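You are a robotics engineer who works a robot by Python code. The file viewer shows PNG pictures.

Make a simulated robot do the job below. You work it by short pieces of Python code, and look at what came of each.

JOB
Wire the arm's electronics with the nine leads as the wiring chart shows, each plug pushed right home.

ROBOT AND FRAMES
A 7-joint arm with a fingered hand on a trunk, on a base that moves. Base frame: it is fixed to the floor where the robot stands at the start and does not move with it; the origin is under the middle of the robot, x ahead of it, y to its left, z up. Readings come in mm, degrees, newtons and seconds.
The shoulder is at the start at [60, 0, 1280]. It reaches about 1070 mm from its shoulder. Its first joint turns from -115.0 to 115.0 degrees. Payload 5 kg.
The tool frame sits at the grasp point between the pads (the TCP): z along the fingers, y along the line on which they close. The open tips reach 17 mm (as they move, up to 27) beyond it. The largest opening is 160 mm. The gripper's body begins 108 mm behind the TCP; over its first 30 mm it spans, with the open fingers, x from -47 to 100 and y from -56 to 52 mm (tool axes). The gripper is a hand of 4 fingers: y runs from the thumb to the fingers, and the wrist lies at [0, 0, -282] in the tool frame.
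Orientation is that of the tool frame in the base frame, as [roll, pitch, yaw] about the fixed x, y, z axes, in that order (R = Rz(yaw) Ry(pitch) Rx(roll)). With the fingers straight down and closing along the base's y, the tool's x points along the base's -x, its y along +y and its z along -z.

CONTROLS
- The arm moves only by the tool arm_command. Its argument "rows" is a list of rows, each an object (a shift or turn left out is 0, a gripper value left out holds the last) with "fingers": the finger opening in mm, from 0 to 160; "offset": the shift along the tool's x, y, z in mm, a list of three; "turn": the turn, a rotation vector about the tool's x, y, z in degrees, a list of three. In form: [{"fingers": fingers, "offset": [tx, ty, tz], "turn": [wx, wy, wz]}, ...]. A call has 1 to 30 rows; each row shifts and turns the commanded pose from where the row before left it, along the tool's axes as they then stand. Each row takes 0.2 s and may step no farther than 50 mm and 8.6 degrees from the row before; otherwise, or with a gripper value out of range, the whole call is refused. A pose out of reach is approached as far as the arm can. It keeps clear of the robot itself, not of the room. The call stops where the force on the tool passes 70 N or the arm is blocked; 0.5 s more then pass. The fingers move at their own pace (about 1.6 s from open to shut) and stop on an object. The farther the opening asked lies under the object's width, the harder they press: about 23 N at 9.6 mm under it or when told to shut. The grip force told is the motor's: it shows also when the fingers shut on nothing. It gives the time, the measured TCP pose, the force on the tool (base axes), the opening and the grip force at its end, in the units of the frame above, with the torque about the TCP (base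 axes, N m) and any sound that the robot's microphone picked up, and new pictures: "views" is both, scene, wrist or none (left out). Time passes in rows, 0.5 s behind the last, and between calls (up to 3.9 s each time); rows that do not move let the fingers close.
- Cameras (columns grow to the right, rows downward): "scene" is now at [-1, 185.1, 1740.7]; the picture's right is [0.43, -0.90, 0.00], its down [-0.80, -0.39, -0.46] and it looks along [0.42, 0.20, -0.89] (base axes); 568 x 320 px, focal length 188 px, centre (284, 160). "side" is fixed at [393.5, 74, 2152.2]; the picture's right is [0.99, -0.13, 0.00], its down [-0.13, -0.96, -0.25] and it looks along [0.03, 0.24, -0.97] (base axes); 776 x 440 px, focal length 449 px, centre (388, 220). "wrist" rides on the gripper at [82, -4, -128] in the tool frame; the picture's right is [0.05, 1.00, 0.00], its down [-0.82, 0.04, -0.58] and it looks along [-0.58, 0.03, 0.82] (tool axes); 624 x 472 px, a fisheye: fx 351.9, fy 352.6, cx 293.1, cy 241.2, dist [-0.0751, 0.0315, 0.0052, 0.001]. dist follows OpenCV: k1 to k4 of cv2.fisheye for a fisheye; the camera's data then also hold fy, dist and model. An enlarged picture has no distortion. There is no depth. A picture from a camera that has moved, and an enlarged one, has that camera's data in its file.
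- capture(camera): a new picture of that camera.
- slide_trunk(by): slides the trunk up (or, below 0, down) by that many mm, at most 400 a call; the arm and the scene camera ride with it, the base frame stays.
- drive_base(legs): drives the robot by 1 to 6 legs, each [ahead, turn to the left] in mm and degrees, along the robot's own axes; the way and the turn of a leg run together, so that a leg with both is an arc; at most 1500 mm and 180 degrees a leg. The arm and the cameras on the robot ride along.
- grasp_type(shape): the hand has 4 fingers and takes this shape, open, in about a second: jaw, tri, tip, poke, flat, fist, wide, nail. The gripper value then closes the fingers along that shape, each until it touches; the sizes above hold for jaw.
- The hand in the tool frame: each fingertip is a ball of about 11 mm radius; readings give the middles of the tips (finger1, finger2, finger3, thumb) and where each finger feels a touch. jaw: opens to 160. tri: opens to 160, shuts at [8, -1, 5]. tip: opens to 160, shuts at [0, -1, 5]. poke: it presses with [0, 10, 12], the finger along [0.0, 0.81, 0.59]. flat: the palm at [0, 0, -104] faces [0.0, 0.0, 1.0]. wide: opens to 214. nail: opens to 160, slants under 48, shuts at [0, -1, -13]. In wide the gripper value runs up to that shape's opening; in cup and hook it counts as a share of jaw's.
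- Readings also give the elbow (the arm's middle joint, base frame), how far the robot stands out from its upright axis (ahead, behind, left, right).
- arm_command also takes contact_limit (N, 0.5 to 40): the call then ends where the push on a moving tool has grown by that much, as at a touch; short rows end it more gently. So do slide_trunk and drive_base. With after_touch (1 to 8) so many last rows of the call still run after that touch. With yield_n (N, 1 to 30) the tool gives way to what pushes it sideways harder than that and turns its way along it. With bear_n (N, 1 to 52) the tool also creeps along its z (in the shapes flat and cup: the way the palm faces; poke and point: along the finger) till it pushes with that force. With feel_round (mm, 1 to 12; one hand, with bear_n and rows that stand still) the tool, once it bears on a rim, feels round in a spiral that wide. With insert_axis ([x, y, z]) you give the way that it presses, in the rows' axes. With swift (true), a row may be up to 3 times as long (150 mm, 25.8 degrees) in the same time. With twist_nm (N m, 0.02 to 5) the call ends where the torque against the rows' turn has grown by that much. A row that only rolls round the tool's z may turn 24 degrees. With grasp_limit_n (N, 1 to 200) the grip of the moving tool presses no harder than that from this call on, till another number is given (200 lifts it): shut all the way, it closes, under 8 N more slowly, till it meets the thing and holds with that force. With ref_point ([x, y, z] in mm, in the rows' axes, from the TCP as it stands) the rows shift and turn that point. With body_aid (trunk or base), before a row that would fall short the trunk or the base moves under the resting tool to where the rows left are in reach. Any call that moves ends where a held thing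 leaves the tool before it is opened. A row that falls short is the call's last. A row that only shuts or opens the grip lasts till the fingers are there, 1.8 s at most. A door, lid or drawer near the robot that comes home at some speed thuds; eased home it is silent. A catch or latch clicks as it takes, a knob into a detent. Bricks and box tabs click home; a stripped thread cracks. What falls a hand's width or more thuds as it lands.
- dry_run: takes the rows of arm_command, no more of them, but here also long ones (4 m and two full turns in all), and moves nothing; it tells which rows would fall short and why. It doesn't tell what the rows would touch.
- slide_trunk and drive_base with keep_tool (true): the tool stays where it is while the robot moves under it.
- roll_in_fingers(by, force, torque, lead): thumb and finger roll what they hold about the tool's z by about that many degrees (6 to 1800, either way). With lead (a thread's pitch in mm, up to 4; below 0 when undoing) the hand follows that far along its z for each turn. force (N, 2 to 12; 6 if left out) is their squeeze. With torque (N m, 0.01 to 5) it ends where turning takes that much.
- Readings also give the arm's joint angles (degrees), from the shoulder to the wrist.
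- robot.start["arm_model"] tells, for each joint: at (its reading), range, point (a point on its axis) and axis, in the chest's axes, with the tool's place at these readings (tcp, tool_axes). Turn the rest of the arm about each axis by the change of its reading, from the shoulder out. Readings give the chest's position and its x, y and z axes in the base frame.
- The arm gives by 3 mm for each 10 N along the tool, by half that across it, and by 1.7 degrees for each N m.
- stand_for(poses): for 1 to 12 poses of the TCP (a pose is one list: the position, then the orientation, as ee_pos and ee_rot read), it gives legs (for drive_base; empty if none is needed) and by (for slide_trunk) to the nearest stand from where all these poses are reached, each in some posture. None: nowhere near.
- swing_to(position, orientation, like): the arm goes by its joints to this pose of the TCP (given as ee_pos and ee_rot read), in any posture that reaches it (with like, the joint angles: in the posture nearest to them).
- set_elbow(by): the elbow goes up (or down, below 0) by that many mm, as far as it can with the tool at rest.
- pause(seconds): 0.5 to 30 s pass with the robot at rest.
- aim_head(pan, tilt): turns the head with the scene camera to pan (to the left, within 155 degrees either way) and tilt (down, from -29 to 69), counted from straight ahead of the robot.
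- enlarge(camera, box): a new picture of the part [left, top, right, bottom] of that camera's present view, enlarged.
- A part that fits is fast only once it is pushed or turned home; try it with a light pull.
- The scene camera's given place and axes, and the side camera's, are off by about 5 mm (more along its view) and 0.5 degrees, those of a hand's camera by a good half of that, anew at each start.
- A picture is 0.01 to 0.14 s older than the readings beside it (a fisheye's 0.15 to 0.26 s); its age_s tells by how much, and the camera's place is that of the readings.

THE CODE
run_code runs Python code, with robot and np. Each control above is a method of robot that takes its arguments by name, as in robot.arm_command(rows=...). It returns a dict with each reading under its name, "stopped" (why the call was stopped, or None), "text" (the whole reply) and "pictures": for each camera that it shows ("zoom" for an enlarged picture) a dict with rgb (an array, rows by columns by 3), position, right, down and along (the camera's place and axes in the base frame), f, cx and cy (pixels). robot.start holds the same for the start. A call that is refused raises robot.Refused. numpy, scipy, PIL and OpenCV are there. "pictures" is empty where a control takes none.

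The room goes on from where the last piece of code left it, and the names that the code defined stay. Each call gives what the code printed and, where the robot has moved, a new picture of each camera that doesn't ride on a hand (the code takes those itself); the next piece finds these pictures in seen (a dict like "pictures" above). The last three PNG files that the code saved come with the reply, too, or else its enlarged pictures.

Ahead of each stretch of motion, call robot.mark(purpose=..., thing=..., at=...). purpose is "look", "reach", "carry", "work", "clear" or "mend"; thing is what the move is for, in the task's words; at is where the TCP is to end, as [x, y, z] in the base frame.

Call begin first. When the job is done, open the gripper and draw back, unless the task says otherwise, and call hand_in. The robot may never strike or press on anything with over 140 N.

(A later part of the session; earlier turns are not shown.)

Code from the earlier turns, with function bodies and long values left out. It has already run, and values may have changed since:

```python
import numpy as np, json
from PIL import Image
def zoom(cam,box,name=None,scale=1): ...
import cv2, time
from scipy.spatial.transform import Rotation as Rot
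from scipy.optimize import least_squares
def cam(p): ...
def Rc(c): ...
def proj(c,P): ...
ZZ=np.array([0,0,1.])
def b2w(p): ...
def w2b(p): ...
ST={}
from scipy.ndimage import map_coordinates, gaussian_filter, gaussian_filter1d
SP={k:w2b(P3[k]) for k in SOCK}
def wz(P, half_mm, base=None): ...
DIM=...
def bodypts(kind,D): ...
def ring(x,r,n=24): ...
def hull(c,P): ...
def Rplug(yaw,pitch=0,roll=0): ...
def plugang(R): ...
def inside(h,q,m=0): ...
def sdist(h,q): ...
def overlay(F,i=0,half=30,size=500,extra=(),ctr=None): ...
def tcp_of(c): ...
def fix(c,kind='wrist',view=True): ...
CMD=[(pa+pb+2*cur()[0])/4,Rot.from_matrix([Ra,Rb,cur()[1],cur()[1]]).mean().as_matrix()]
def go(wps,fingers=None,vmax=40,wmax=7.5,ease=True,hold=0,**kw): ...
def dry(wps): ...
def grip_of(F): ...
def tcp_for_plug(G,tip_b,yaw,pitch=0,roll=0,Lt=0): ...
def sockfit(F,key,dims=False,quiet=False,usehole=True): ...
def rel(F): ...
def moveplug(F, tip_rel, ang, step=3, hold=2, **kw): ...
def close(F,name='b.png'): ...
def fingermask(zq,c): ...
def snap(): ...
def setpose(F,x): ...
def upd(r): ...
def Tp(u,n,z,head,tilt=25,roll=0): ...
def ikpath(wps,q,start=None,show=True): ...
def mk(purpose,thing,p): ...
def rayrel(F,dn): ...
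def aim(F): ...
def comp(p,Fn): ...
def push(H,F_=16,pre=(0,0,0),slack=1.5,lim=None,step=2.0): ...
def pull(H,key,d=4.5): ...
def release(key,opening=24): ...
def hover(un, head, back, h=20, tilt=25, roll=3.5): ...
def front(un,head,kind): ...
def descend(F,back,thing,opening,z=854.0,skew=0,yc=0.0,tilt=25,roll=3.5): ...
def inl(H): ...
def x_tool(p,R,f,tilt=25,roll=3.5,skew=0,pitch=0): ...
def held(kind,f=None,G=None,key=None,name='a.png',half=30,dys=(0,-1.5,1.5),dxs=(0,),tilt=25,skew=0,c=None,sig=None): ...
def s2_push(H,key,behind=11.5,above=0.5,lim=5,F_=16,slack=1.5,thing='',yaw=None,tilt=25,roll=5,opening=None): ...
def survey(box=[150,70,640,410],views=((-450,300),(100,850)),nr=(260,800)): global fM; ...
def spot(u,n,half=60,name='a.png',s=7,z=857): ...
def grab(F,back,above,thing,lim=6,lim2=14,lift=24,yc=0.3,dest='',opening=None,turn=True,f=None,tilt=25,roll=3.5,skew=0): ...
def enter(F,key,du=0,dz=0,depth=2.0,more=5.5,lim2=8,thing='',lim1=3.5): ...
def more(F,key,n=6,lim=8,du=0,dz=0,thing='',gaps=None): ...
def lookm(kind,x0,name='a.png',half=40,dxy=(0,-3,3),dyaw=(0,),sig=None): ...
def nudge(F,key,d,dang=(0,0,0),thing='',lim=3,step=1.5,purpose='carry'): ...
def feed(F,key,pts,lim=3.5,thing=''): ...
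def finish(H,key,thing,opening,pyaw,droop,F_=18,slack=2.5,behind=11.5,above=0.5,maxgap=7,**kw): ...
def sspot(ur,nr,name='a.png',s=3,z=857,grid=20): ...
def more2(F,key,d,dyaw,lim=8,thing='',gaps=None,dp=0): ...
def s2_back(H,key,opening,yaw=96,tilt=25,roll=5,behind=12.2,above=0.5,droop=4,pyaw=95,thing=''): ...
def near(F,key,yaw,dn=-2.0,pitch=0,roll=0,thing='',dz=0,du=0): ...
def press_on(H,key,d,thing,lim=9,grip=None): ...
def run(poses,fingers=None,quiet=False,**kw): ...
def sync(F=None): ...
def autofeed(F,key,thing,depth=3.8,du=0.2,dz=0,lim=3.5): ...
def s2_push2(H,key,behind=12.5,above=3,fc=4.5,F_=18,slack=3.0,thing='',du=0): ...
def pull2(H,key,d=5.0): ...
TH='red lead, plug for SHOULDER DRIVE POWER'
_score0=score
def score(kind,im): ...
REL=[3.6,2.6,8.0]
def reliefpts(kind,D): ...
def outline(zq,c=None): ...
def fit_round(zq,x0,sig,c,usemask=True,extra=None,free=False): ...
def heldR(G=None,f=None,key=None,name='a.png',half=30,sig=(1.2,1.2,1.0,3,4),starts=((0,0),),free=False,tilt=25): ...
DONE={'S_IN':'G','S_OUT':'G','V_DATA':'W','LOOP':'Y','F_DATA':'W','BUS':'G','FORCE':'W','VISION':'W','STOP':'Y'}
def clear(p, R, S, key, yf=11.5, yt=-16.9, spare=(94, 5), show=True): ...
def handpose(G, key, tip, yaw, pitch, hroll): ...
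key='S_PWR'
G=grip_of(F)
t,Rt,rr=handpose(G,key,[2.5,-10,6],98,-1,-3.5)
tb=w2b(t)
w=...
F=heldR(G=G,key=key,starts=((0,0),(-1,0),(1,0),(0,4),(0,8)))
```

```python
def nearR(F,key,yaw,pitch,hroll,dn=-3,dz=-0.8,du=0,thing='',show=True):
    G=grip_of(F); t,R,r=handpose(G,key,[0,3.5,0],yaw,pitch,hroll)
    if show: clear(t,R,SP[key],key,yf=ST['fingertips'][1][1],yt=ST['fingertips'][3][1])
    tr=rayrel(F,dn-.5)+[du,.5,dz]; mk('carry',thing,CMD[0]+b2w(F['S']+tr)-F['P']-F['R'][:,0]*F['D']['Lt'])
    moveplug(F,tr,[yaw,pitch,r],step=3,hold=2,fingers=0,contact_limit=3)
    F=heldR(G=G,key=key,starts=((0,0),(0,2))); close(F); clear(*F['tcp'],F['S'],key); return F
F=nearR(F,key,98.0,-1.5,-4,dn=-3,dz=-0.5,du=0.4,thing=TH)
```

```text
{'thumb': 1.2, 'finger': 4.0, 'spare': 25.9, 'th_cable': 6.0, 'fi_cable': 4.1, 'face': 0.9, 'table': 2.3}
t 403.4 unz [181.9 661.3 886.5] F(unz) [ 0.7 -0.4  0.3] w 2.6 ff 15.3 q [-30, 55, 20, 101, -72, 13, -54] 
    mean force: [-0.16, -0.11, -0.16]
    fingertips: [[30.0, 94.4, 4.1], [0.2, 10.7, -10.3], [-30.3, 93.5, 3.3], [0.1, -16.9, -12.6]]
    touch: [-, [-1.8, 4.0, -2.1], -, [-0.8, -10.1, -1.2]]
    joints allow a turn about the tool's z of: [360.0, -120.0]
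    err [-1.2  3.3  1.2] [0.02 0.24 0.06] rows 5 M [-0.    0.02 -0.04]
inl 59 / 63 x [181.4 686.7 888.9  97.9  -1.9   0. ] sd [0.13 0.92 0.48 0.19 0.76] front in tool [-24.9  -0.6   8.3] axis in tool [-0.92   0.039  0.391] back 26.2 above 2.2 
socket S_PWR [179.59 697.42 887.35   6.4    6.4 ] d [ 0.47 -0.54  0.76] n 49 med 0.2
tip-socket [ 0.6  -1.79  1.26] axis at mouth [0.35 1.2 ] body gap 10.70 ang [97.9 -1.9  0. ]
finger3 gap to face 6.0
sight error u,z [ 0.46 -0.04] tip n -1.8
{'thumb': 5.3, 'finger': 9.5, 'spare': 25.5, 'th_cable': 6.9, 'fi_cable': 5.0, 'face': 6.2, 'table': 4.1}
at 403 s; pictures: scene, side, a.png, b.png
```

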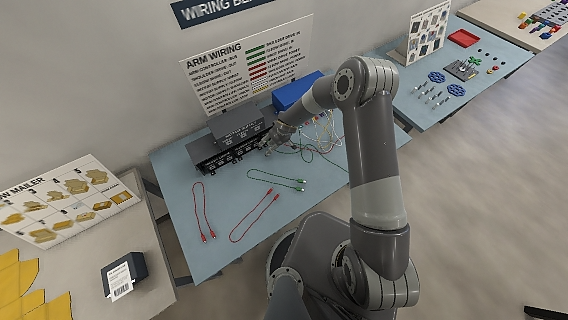

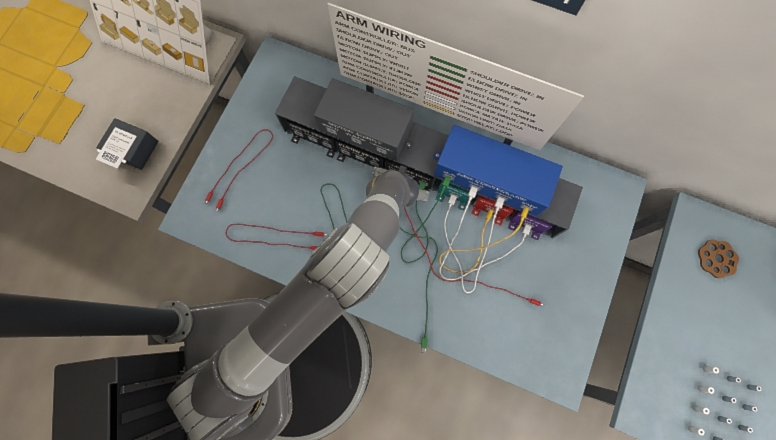

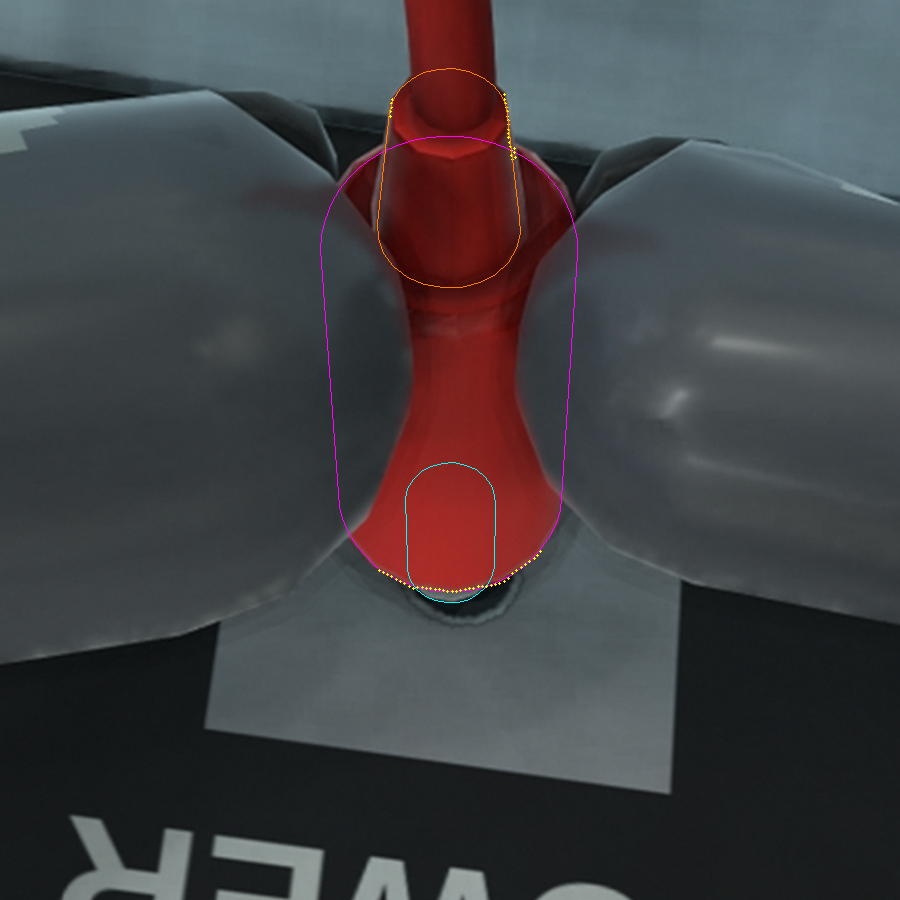

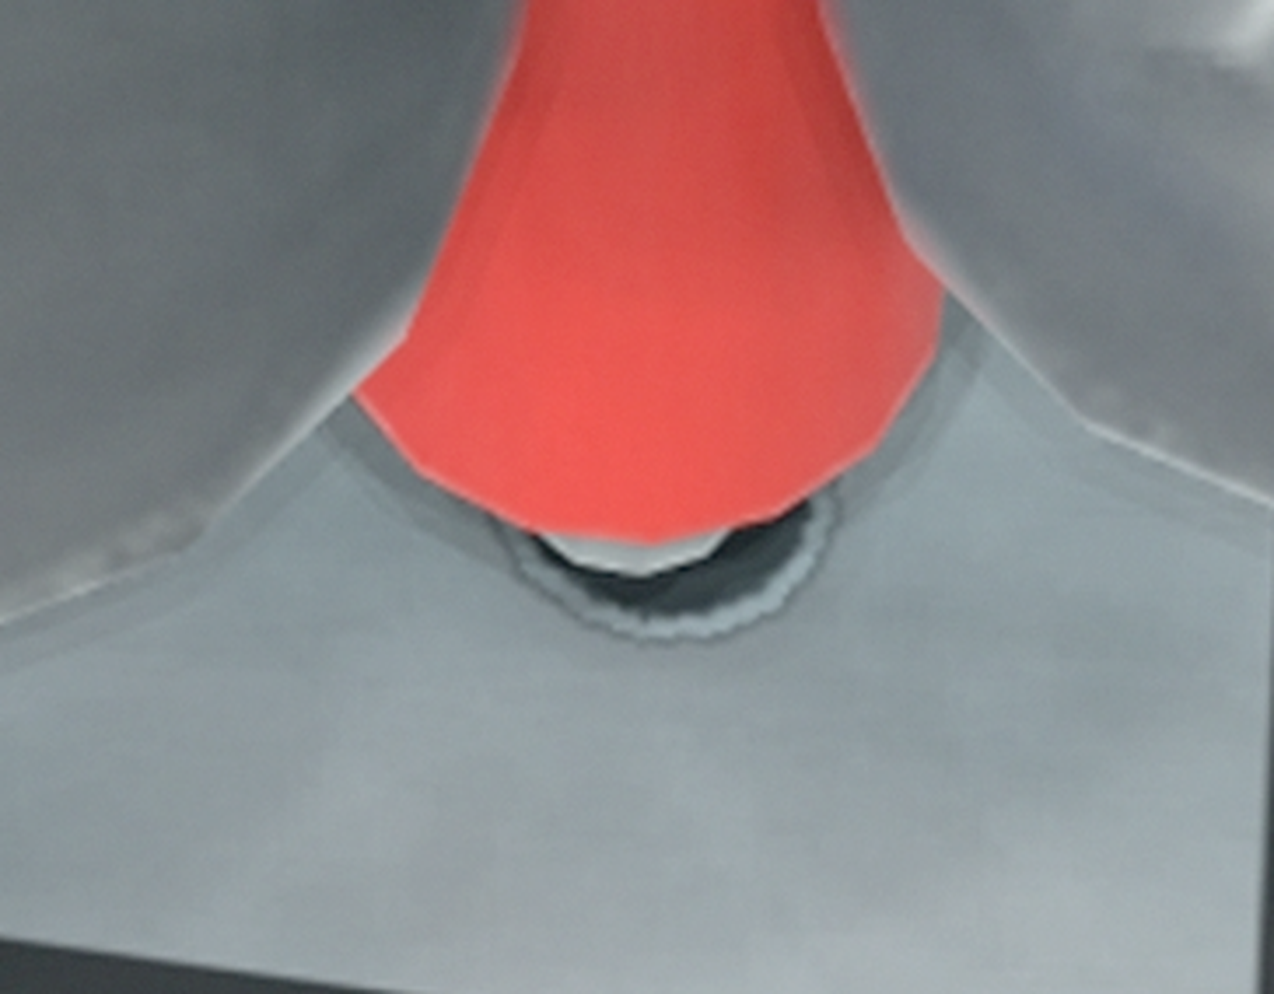

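```python
def feedR(F,key,pts,lim=3.5,thing=''):
    G=grip_of(F); p0,R0=CMD; mk('work',thing or 'plug into '+key,p0+b2w(pts[-1]))
    ps=[(p0+b2w(d),R0) for d in pts]; ps+=[ps[-1]]
    r=run(ps,fingers=0,contact_limit=lim); F=heldR(G=G,key=key,starts=((0,0),(0,3),(0,-3))); close(F); clear(*F['tcp'],F['S'],key); return F
F=feedR(F,key,[(-0.3,0.1,-0.8),(-0.4,1.0,-1.1),(-0.4,2.2,-1.1),(-0.4,3.4,-1.1),(-0.4,4.6,-1.1),(-0.4,5.6,-1.1)],lim=3.5,thing=TH)
```

```text
t 405.2 unz [183.  664.4 883.7] F(unz) [-0.2 -1.6  0.6] w 2.6 ff 14.9 q [-29, 56, 21, 100, -72, 14, -55] 
    fingertips: [[30.0, 94.4, 4.1], [0.2, 10.7, -10.3], [-30.3, 93.5, 3.3], [0.1, -16.9, -12.6]]
    touch: [-, [-2.6, 3.6, -2.4], -, [-0.2, -9.5, -1.8]]
    joints allow a turn about the tool's z of: [360.0, -120.0]
    err [ 0.3  0.8 -0.5] [ 0.01  0.34 -0.1 ] rows 7 M [ 0.04 -0.   -0.01]
inl 53 / 55 x [181.5 692.2 885.2  99.4  -2.6   0. ] sd [0.14 0.97 0.51 0.21 0.74] front in tool [-24.5   0.1   8.7] axis in tool [-0.914  0.066  0.4  ] back 25.9 above 2.0 
socket S_PWR [180.29 698.05 886.01   6.4    6.4 ] d [ 1.17  0.09 -0.59] n 44 med 0.22
tip-socket [-0.26  3.   -1.17] axis at mouth [ 0.24 -1.04] body gap 5.87 ang [99.4 -2.6  0. ]
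finger3 gap to face 0.9
sight error u,z [0.06 0.31] tip n 3.0
{'thumb': 0.7, 'finger': 4.2, 'spare': 25.3, 'th_cable': 5.1, 'fi_cable': 3.7, 'face': 1.1, 'table': 2.3}
at 405 s; pictures: scene, side, a.png, b.png
```

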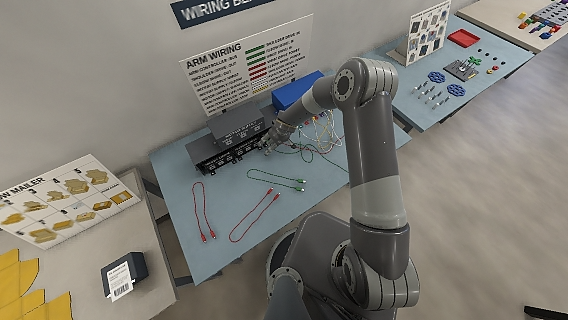

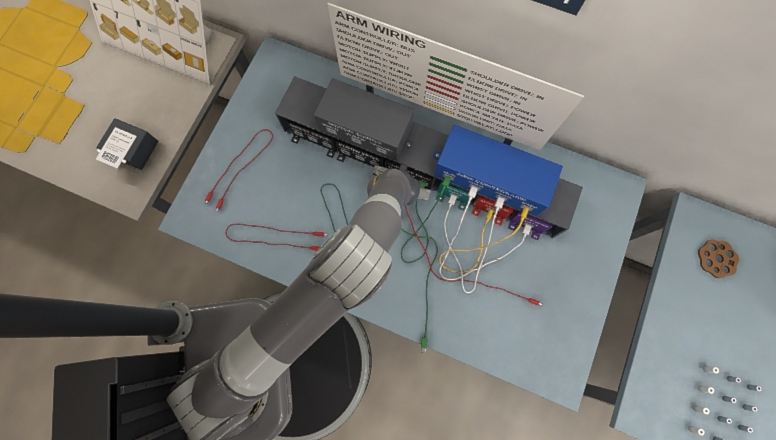

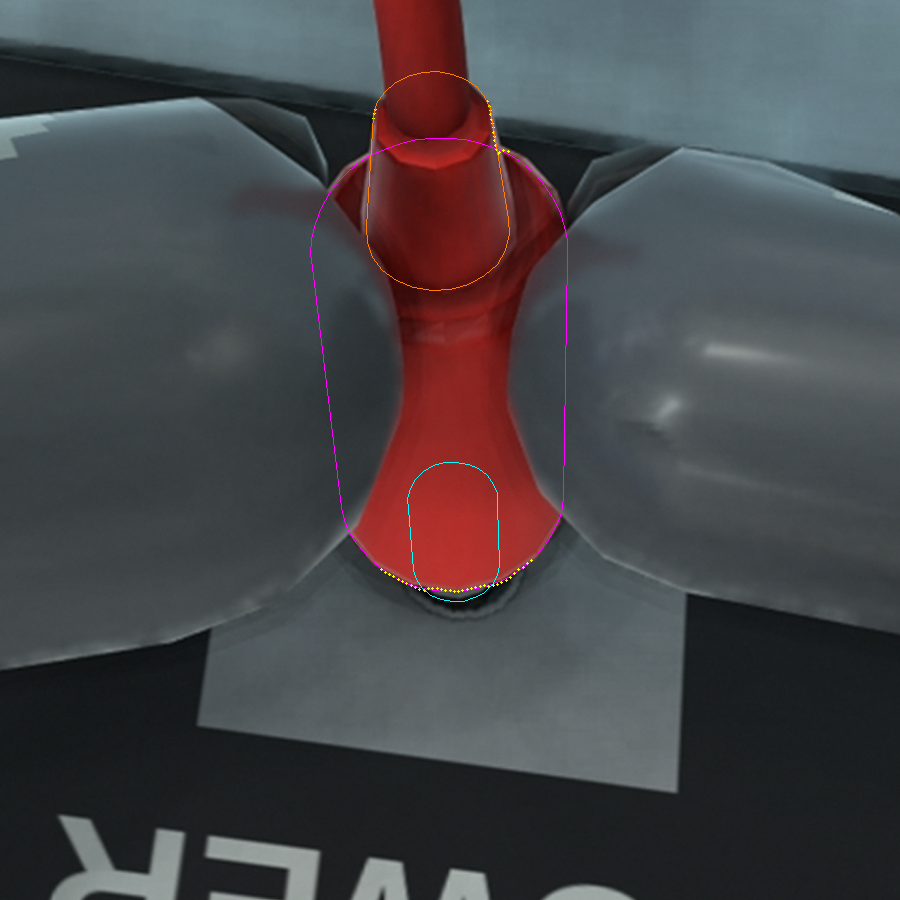

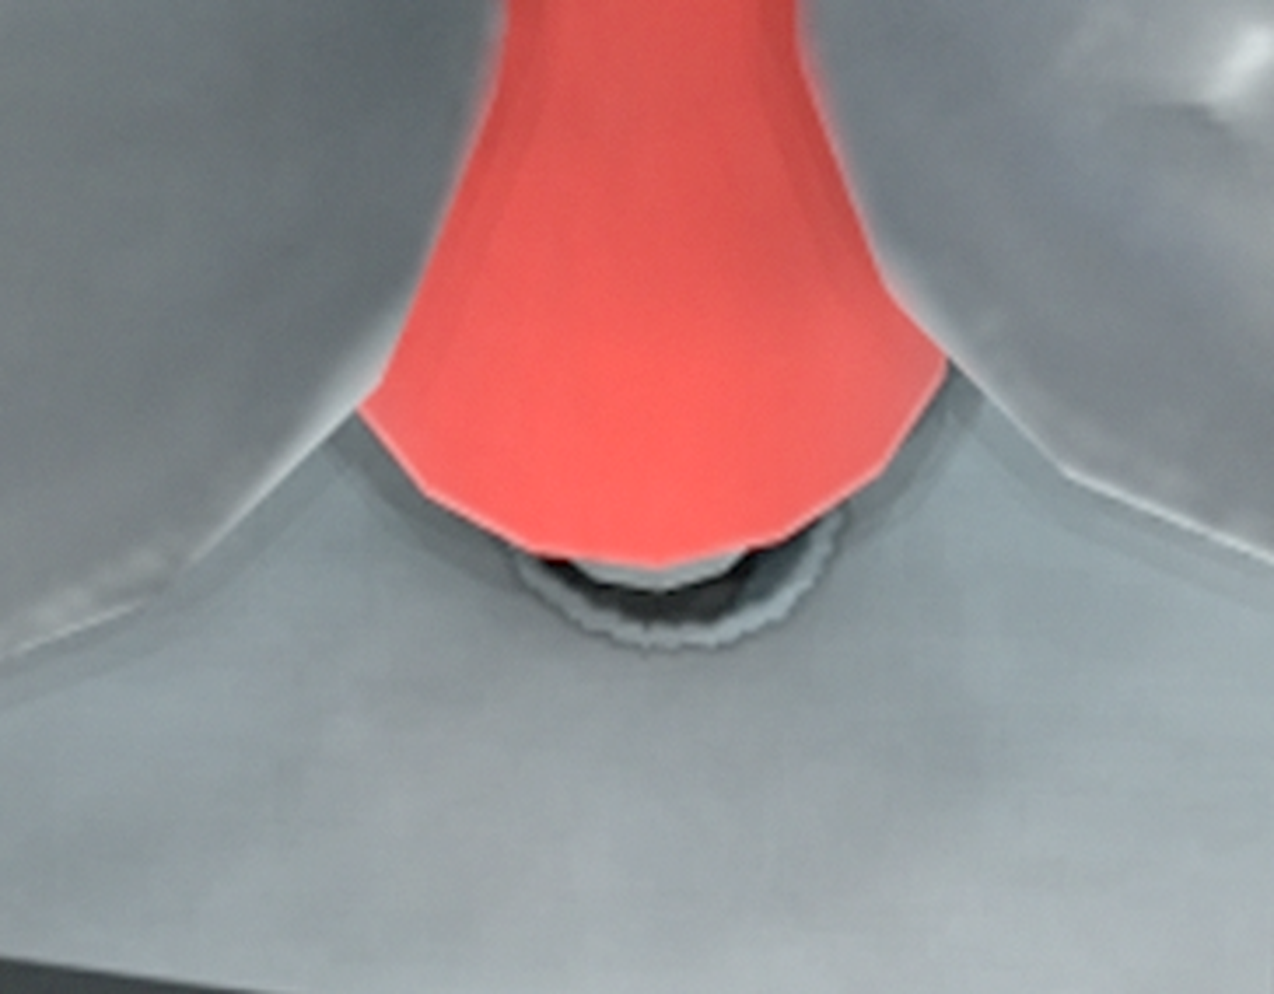

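```python
def turned(R,dyaw,dpitch,droll):
    a=b2w([0,1,0]); l=b2w([1,0,0])
    return Rot.from_rotvec(ZZ*np.radians(dyaw)).as_matrix()@Rot.from_rotvec(l*np.radians(dpitch)).as_matrix()@Rot.from_rotvec(a*np.radians(droll)).as_matrix()@R
def moreR(F,key,d,ang,lim=7,thing='',go_=True):
    p,R=F['tcp']; clear(p+b2w(d)*[1,1,1]-b2w([0,1.5,0]),turned(R,*ang),F['S'],key,yf=10.7)
    if not go_: return
    G=grip_of(F); p0,R0=CMD; n=max(2,int(np.ceil(np.linalg.norm(d)/1.3))); mk('work',thing,p0+b2w(d))
    ps=[(p0+b2w(d)*(i+1)/n,turned(R0,*(np.array(ang)*min(1,(i+1.5)/n)))) for i in range(n)]; ps+=[ps[-1]]
    r=run(ps,fingers=0,contact_limit=lim); F=heldR(G=G,key=key,starts=((0,0),(0,3),(0,-3),(-1,0),(-2,0))); close(F); clear(*F['tcp'],F['S'],key); return F
F=moreR(F,key,(-1.8,4.5,0.2),(1.5,-1.2,-1.3),lim=7,thing=TH)
```

```text
{'thumb': 0.7, 'finger': 1.6, 'spare': 27.5, 'th_cable': 6.9, 'fi_cable': 2.7, 'face': 0.7, 'table': 1.2}
t 406.3 unz [183.9 666.3 886. ] F(unz) [ 0.1 -5.9  1. ] w 2.6 ff 15.8 q [-29, 56, 22, 99, -71, 17, -59] 
    fingertips: [[30.0, 94.4, 4.1], [0.2, 10.7, -10.3], [-30.3, 93.5, 3.3], [0.6, -15.7, -12.7]]
    touch: [-, [-2.4, 4.2, -1.6], -, [-0.1, -8.8, -3.6]]
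    joints allow a turn about the tool's z of: [360.0, -110.0]
    err [ 3.  -1.7  1.6] [ 0.1   0.08 -0.24] rows 5 M [-0.02  0.02  0.  ]
inl 46 / 48 x [181.1 692.2 887.2  99.6  -6.4   0. ] sd [0.15 0.97 0.55 0.27 0.81] front in tool [-23.8  -0.3   8.5] axis in tool [-0.896  0.051  0.441] back 25.1 above 3.0 
socket S_PWR [179.78 697.25 887.33   6.4    6.4 ] d [ 0.66 -0.72  0.73] n 38 med 0.27
tip-socket [-0.16  3.75 -1.11] axis at mouth [ 0.47 -0.68] body gap 5.07 ang [99.6 -6.4  0. ]
finger3 gap to face 1.5
sight error u,z [0.24 0.97] tip n 3.8
{'thumb': 1.6, 'finger': 3.6, 'spare': 25.5, 'th_cable': 7.4, 'fi_cable': 4.1, 'face': 1.8, 'table': 1.7}
at 406 s; pictures: scene, side, a.png, b.png
```

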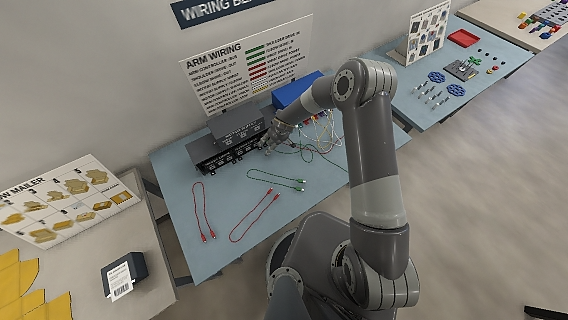

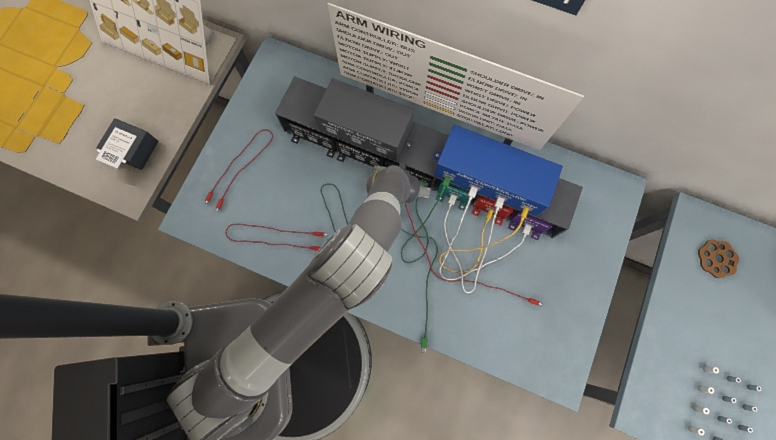

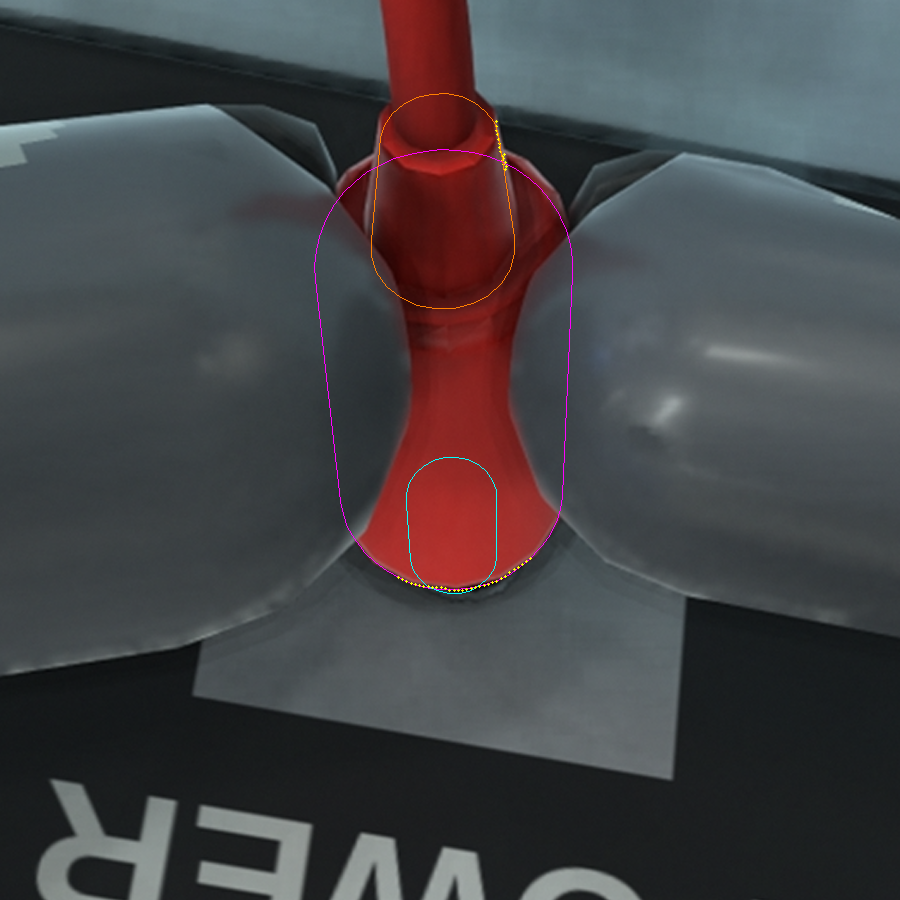

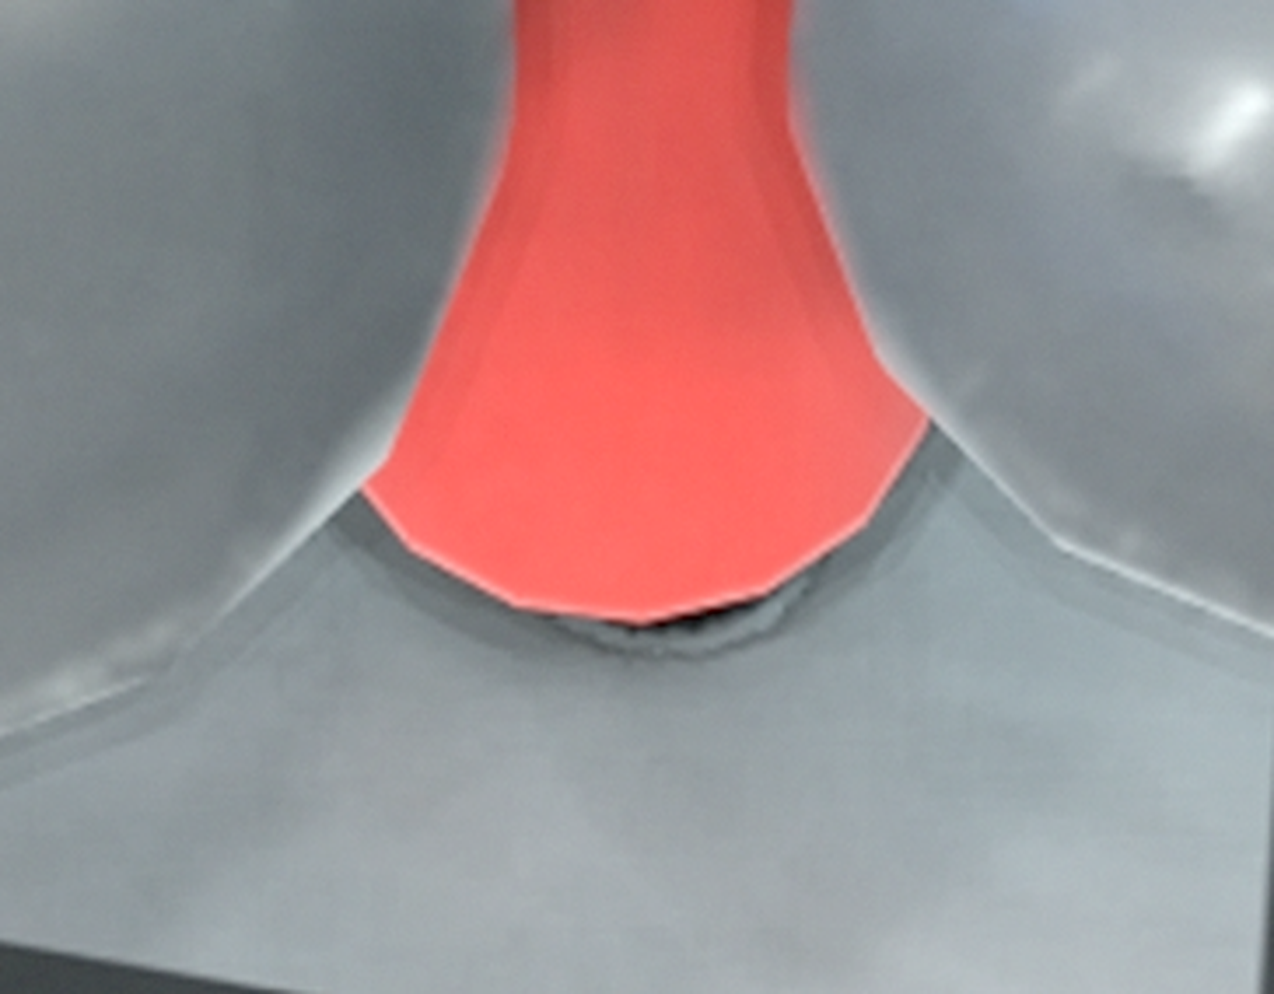

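```python
F=moreR(F,key,(-4.0,2.0,-1.0),(0.3,0,0),lim=4,thing=TH)
```

```text
{'thumb': 1.7, 'finger': 2.2, 'spare': 29.5, 'th_cable': 7.8, 'fi_cable': 1.2, 'face': 1.8, 'table': 0.7}
t 407.5 unz [180.7 670.1 883.9] F(unz) [ 2.2 -3.2  0.5] w 2.5 ff 14.7 q [-30, 57, 22, 98, -71, 17, -59] 
    fingertips: [[30.0, 94.4, 4.1], [0.2, 10.7, -10.3], [-30.3, 93.5, 3.3], [0.5, -17.2, -13.8]]
    touch: [-, [5.3, 4.4, -1.3], -, [1.5, -8.8, -0.8]]
    joints allow a turn about the tool's z of: [350.0, -110.0]
    err [3.8 0.1 0.5] [ 0.11 -0.01 -0.28] rows 5 M [-0.01 -0.01 -0.02]
inl 74 / 80 x [180.8 694.6 884.1  96.5   3.    0. ] sd [0.15 0.9  0.48 0.24 0.95] front in tool [-22.2  -2.1   8.2] axis in tool [-0.956 -0.018  0.293] back 23.7 above -1.2 
socket S_PWR [180.2  697.77 886.     6.4    6.4 ] d [ 1.08 -0.19 -0.6 ] n 35 med 0.2
tip-socket [-0.37  5.78 -1.39] axis at mouth [ 0.29 -1.7 ] body gap 3.15 ang [96.5  3.   0. ]
finger3 gap to face -1.6
sight error u,z [0.12 1.88] tip n 5.8
{'thumb': 0.3, 'finger': -0.6, 'spare': 28.1, 'th_cable': 6.8, 'fi_cable': 1.0, 'face': -1.3, 'table': 0.0}
at 408 s; pictures: scene, side, a.png, b.png
```

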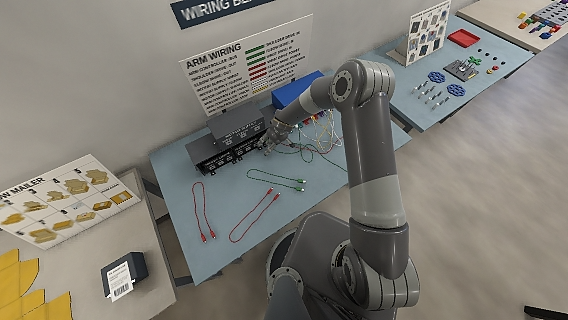

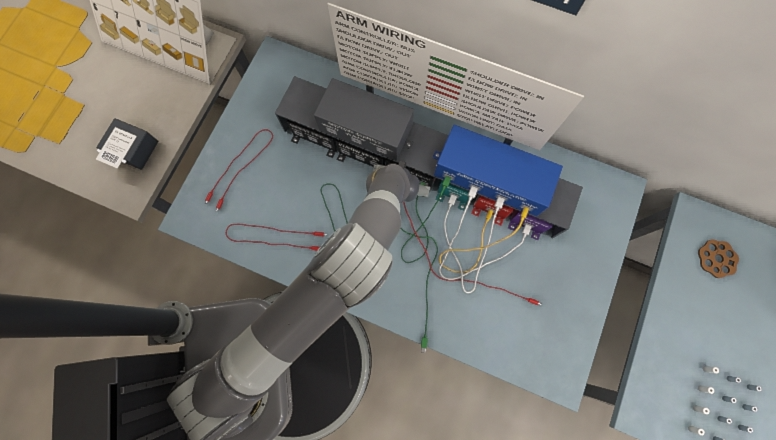

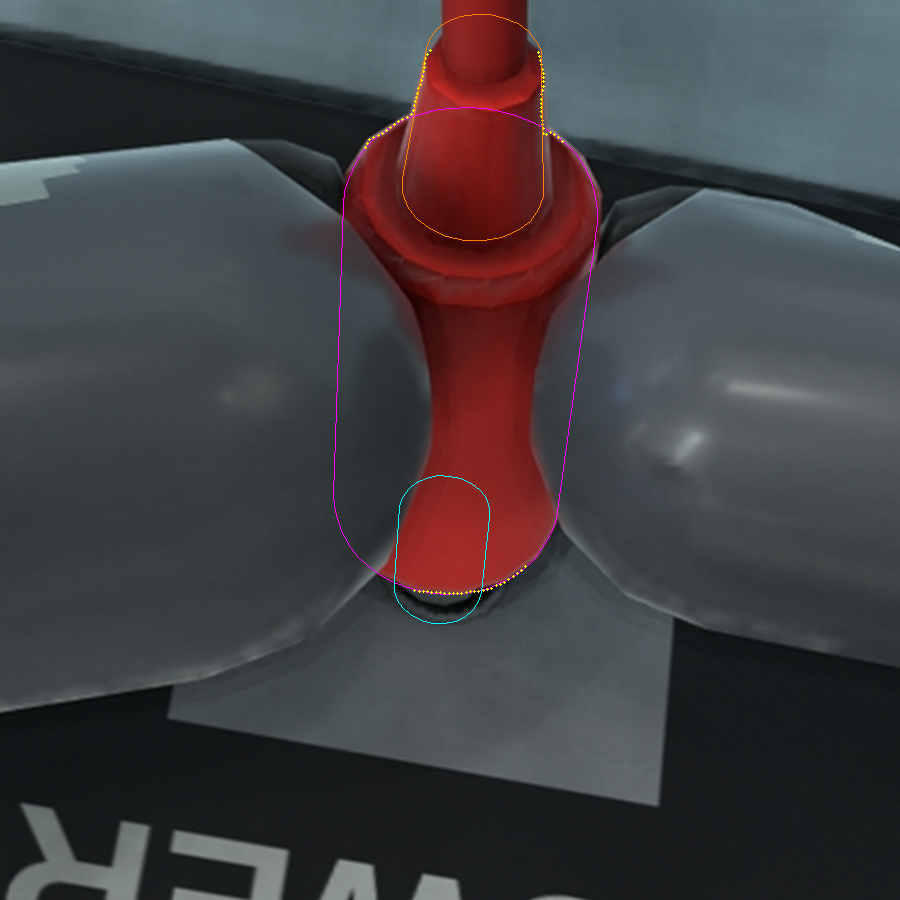

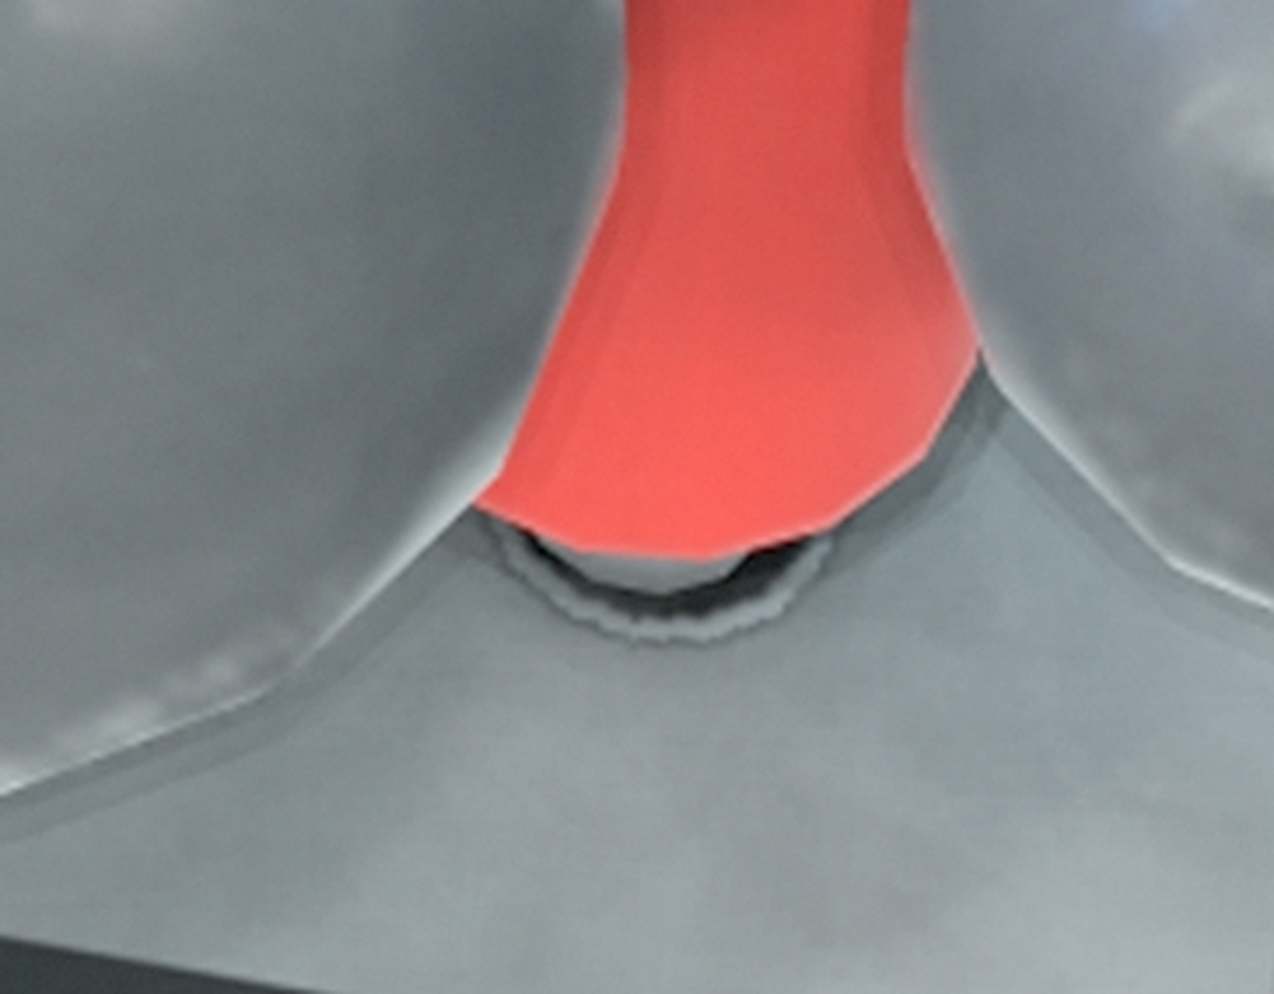

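```python
def seatedR(F,key,name='a.png',half=30,gaps=(3,5,7),pits=(0,6),yaws=None):
    c=snap(); p,R=tcp_of(c); z=wz(b2w(SP[key]+[0,-14,0]),half,c); zq=fix(z,view=False); zq['mask']=fingermask(zq,c)
    G=dict(F); G.update(cs=[zq],c=c,tcp=(p,R),z=z); x0=F['x'].copy(); x0[:3]=SP[key]+[1,-np.mean(gaps),0]; setpose(G,x0); S=sockfit(G,key,usehole=False,quiet=True)
    def ex(P,R_,D):
        a=w2b(R_[:,0]); d=w2b(P)-S; return (d-a*d[1]/a[1])[[0,2]]/.15
    best=None
    for g in gaps:
      for pit in pits:
        for yw in (yaws or (F['x'][3],)):
          x0=np.r_[S+[g*np.tan(np.radians(yw-90)),-g,-g*np.tan(np.radians(pit))],yw,pit]
          try: H=fit_round(zq,x0,(3,4,3,5,6),c,extra=ex)
          except ValueError: continue
          if best is None or H['n']>best['n']: best=H
    H=best; H.update(c=c,tcp=(p,R),z=z,S=S,held=False); print('inl',H['n'],'/',len(H['E'][0][0]),'sd',H['sd'].round(2),'front in tool',(R.T@(H['P']-p)).round(1),'rear in tool',(R.T@(H['P']-H['R'][:,0]*28-p)).round(1)); rel(H)
    if name: overlay(H,0,half*.85,900,ctr=H['P']-H['R'][:,0]*8,extra=[reliefpts('R',H['D'])@H['R'].T+H['P']]).save(name)
    return H
H=seatedR(F,key)
c=snap(); Image.fromarray(c['rgb']).resize((1248,944),Image.LANCZOS).save('b.png')
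c0=fix(cam(robot.capture(camera='scene')['pictures']['scene']),'scene'); x,y=proj(c0,b2w(SP[key]+[-20,-20,0])); zoom('scene',[x-24,y-18,x+24,y+18],'c.png',2)
```

```text
inl 70 / 75 sd [0.09 0.39 0.19 0.17 0.52] front in tool [-19.5  -2.    5.2] rear in tool [ 6.7 -1.7 -4.5]
tip-socket [-0.17  2.24 -0.03] axis at mouth [ 0.09 -0.02] body gap 6.70 ang [96.5 -0.3  0. ]
finger3 gap to face -1.6
at 408 s; pictures: a.png, b.png, c.png
```

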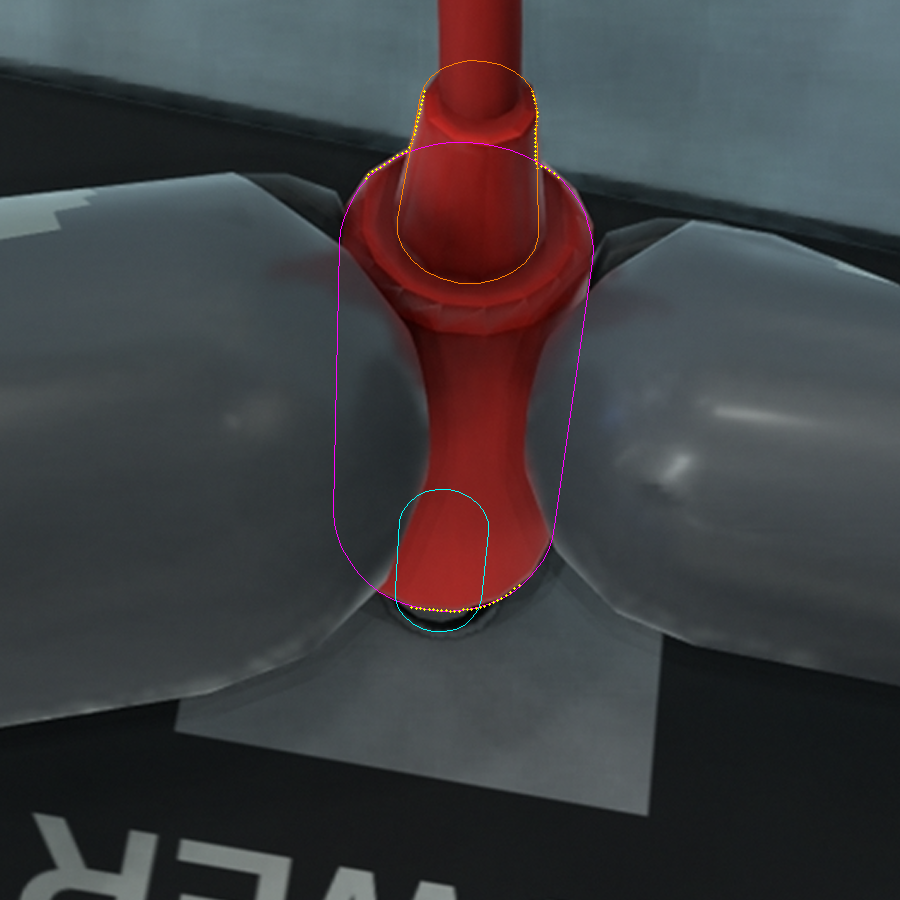

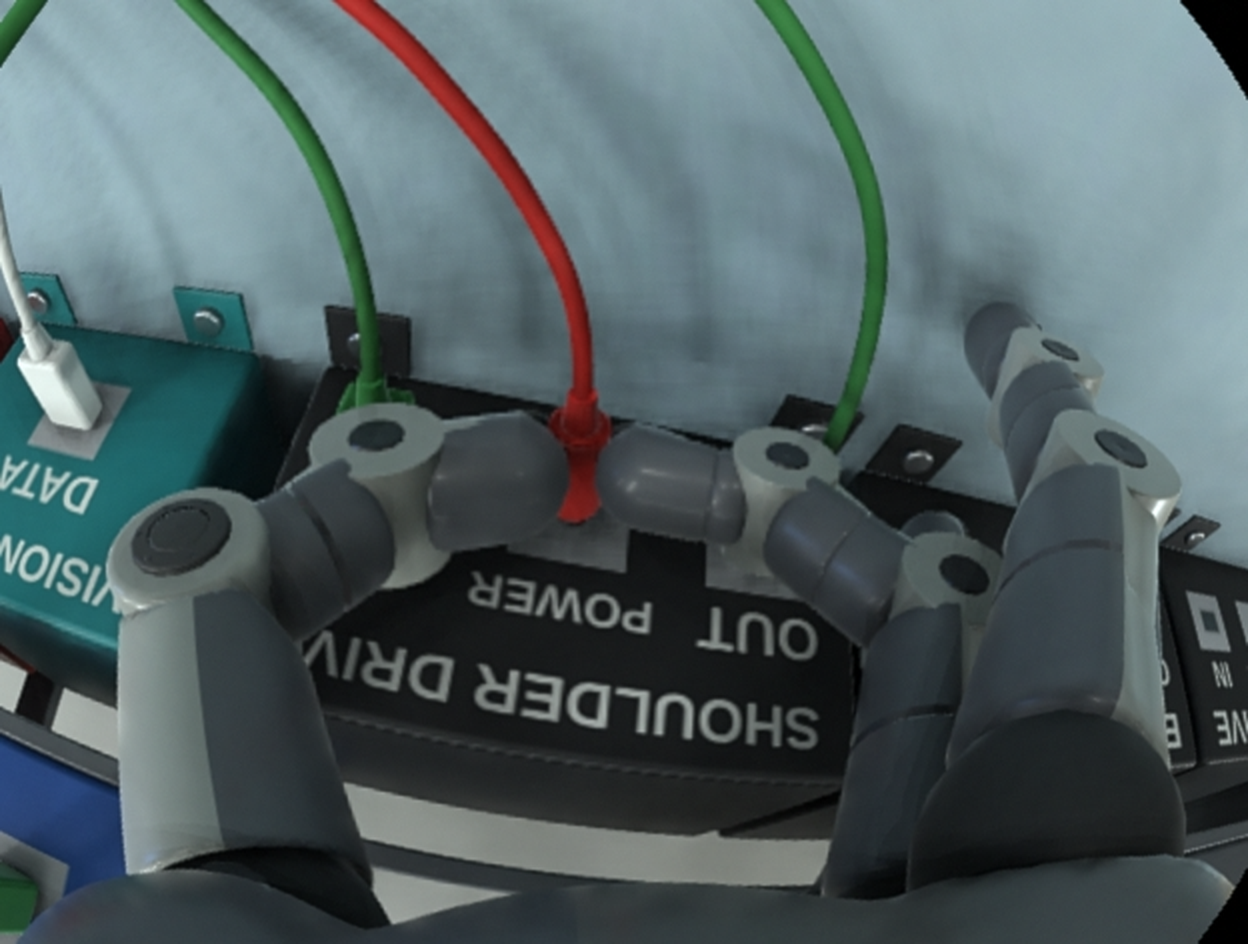

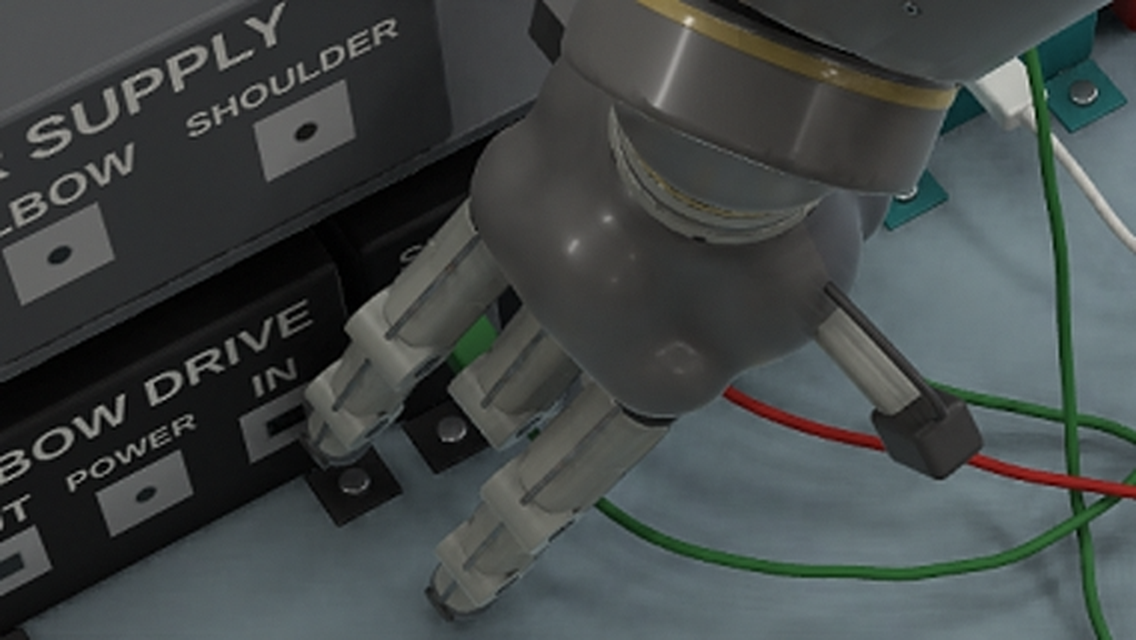

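```python
p0,R0=CMD; mk('work',TH+', new hold behind it',p0+b2w([3,-7.5,0]))
ps=[(p0+b2w([1.5,-1.0,0]),R0),(p0+b2w([1.8,-1.5,0]),R0),(p0+b2w([2.1,-3.3,0.2]),R0),(p0+b2w([2.4,-5.2,0.3]),R0),(p0+b2w([2.6,-7.0,0.4]),R0)]; ps+=[ps[-1]]*2
r=run(ps,fingers=0,grasp_limit_n=1.5)
H=seatedR(H,key,gaps=(5,7,9),pits=(0,5)); close(H); clear(*H['tcp'],H['S'],key)
```

```text
t 409.4 unz [180.8 665.8 885.3] F(unz) [ 0.7  0.3 -0.4] w 4.4 ff 0.8 q [-30, 56, 22, 100, -72, 16, -58] 
    mean force: [0.15, -0.03, -0.3]
    fingertips: [[30.4, 117.0, -7.4], [-0.1, 12.1, -11.6], [-29.7, 115.7, -8.1], [0.5, -17.2, -13.8]]
    touch: [-, [2.8, 3.6, -2.0], -, [3.5, -8.1, -1.3]]
    joints allow a turn about the tool's z of: [360.0, -110.0]
    err [1.4 2.7 1.5] [-0.    0.07  0.05] rows 7 M [0.01 0.01 0.  ]
inl 23 / 33 sd [0.11 1.23 0.51 0.18 1.43] front in tool [-17.5  -2.4   3.7] rear in tool [ 7.8 -1.6 -8.3]
tip-socket [ 0.45 -4.51  0.37] axis at mouth [ 0.02 -0.04] body gap 13.43 ang [95.5 -5.2  0. ]
finger3 gap to face 11.0
{'thumb': 1.6, 'finger': 3.9, 'spare': 28.3, 'th_cable': 7.2, 'fi_cable': 1.4, 'face': 3.8, 'table': 0.6}
at 409 s; pictures: scene, side, a.png, b.png
```

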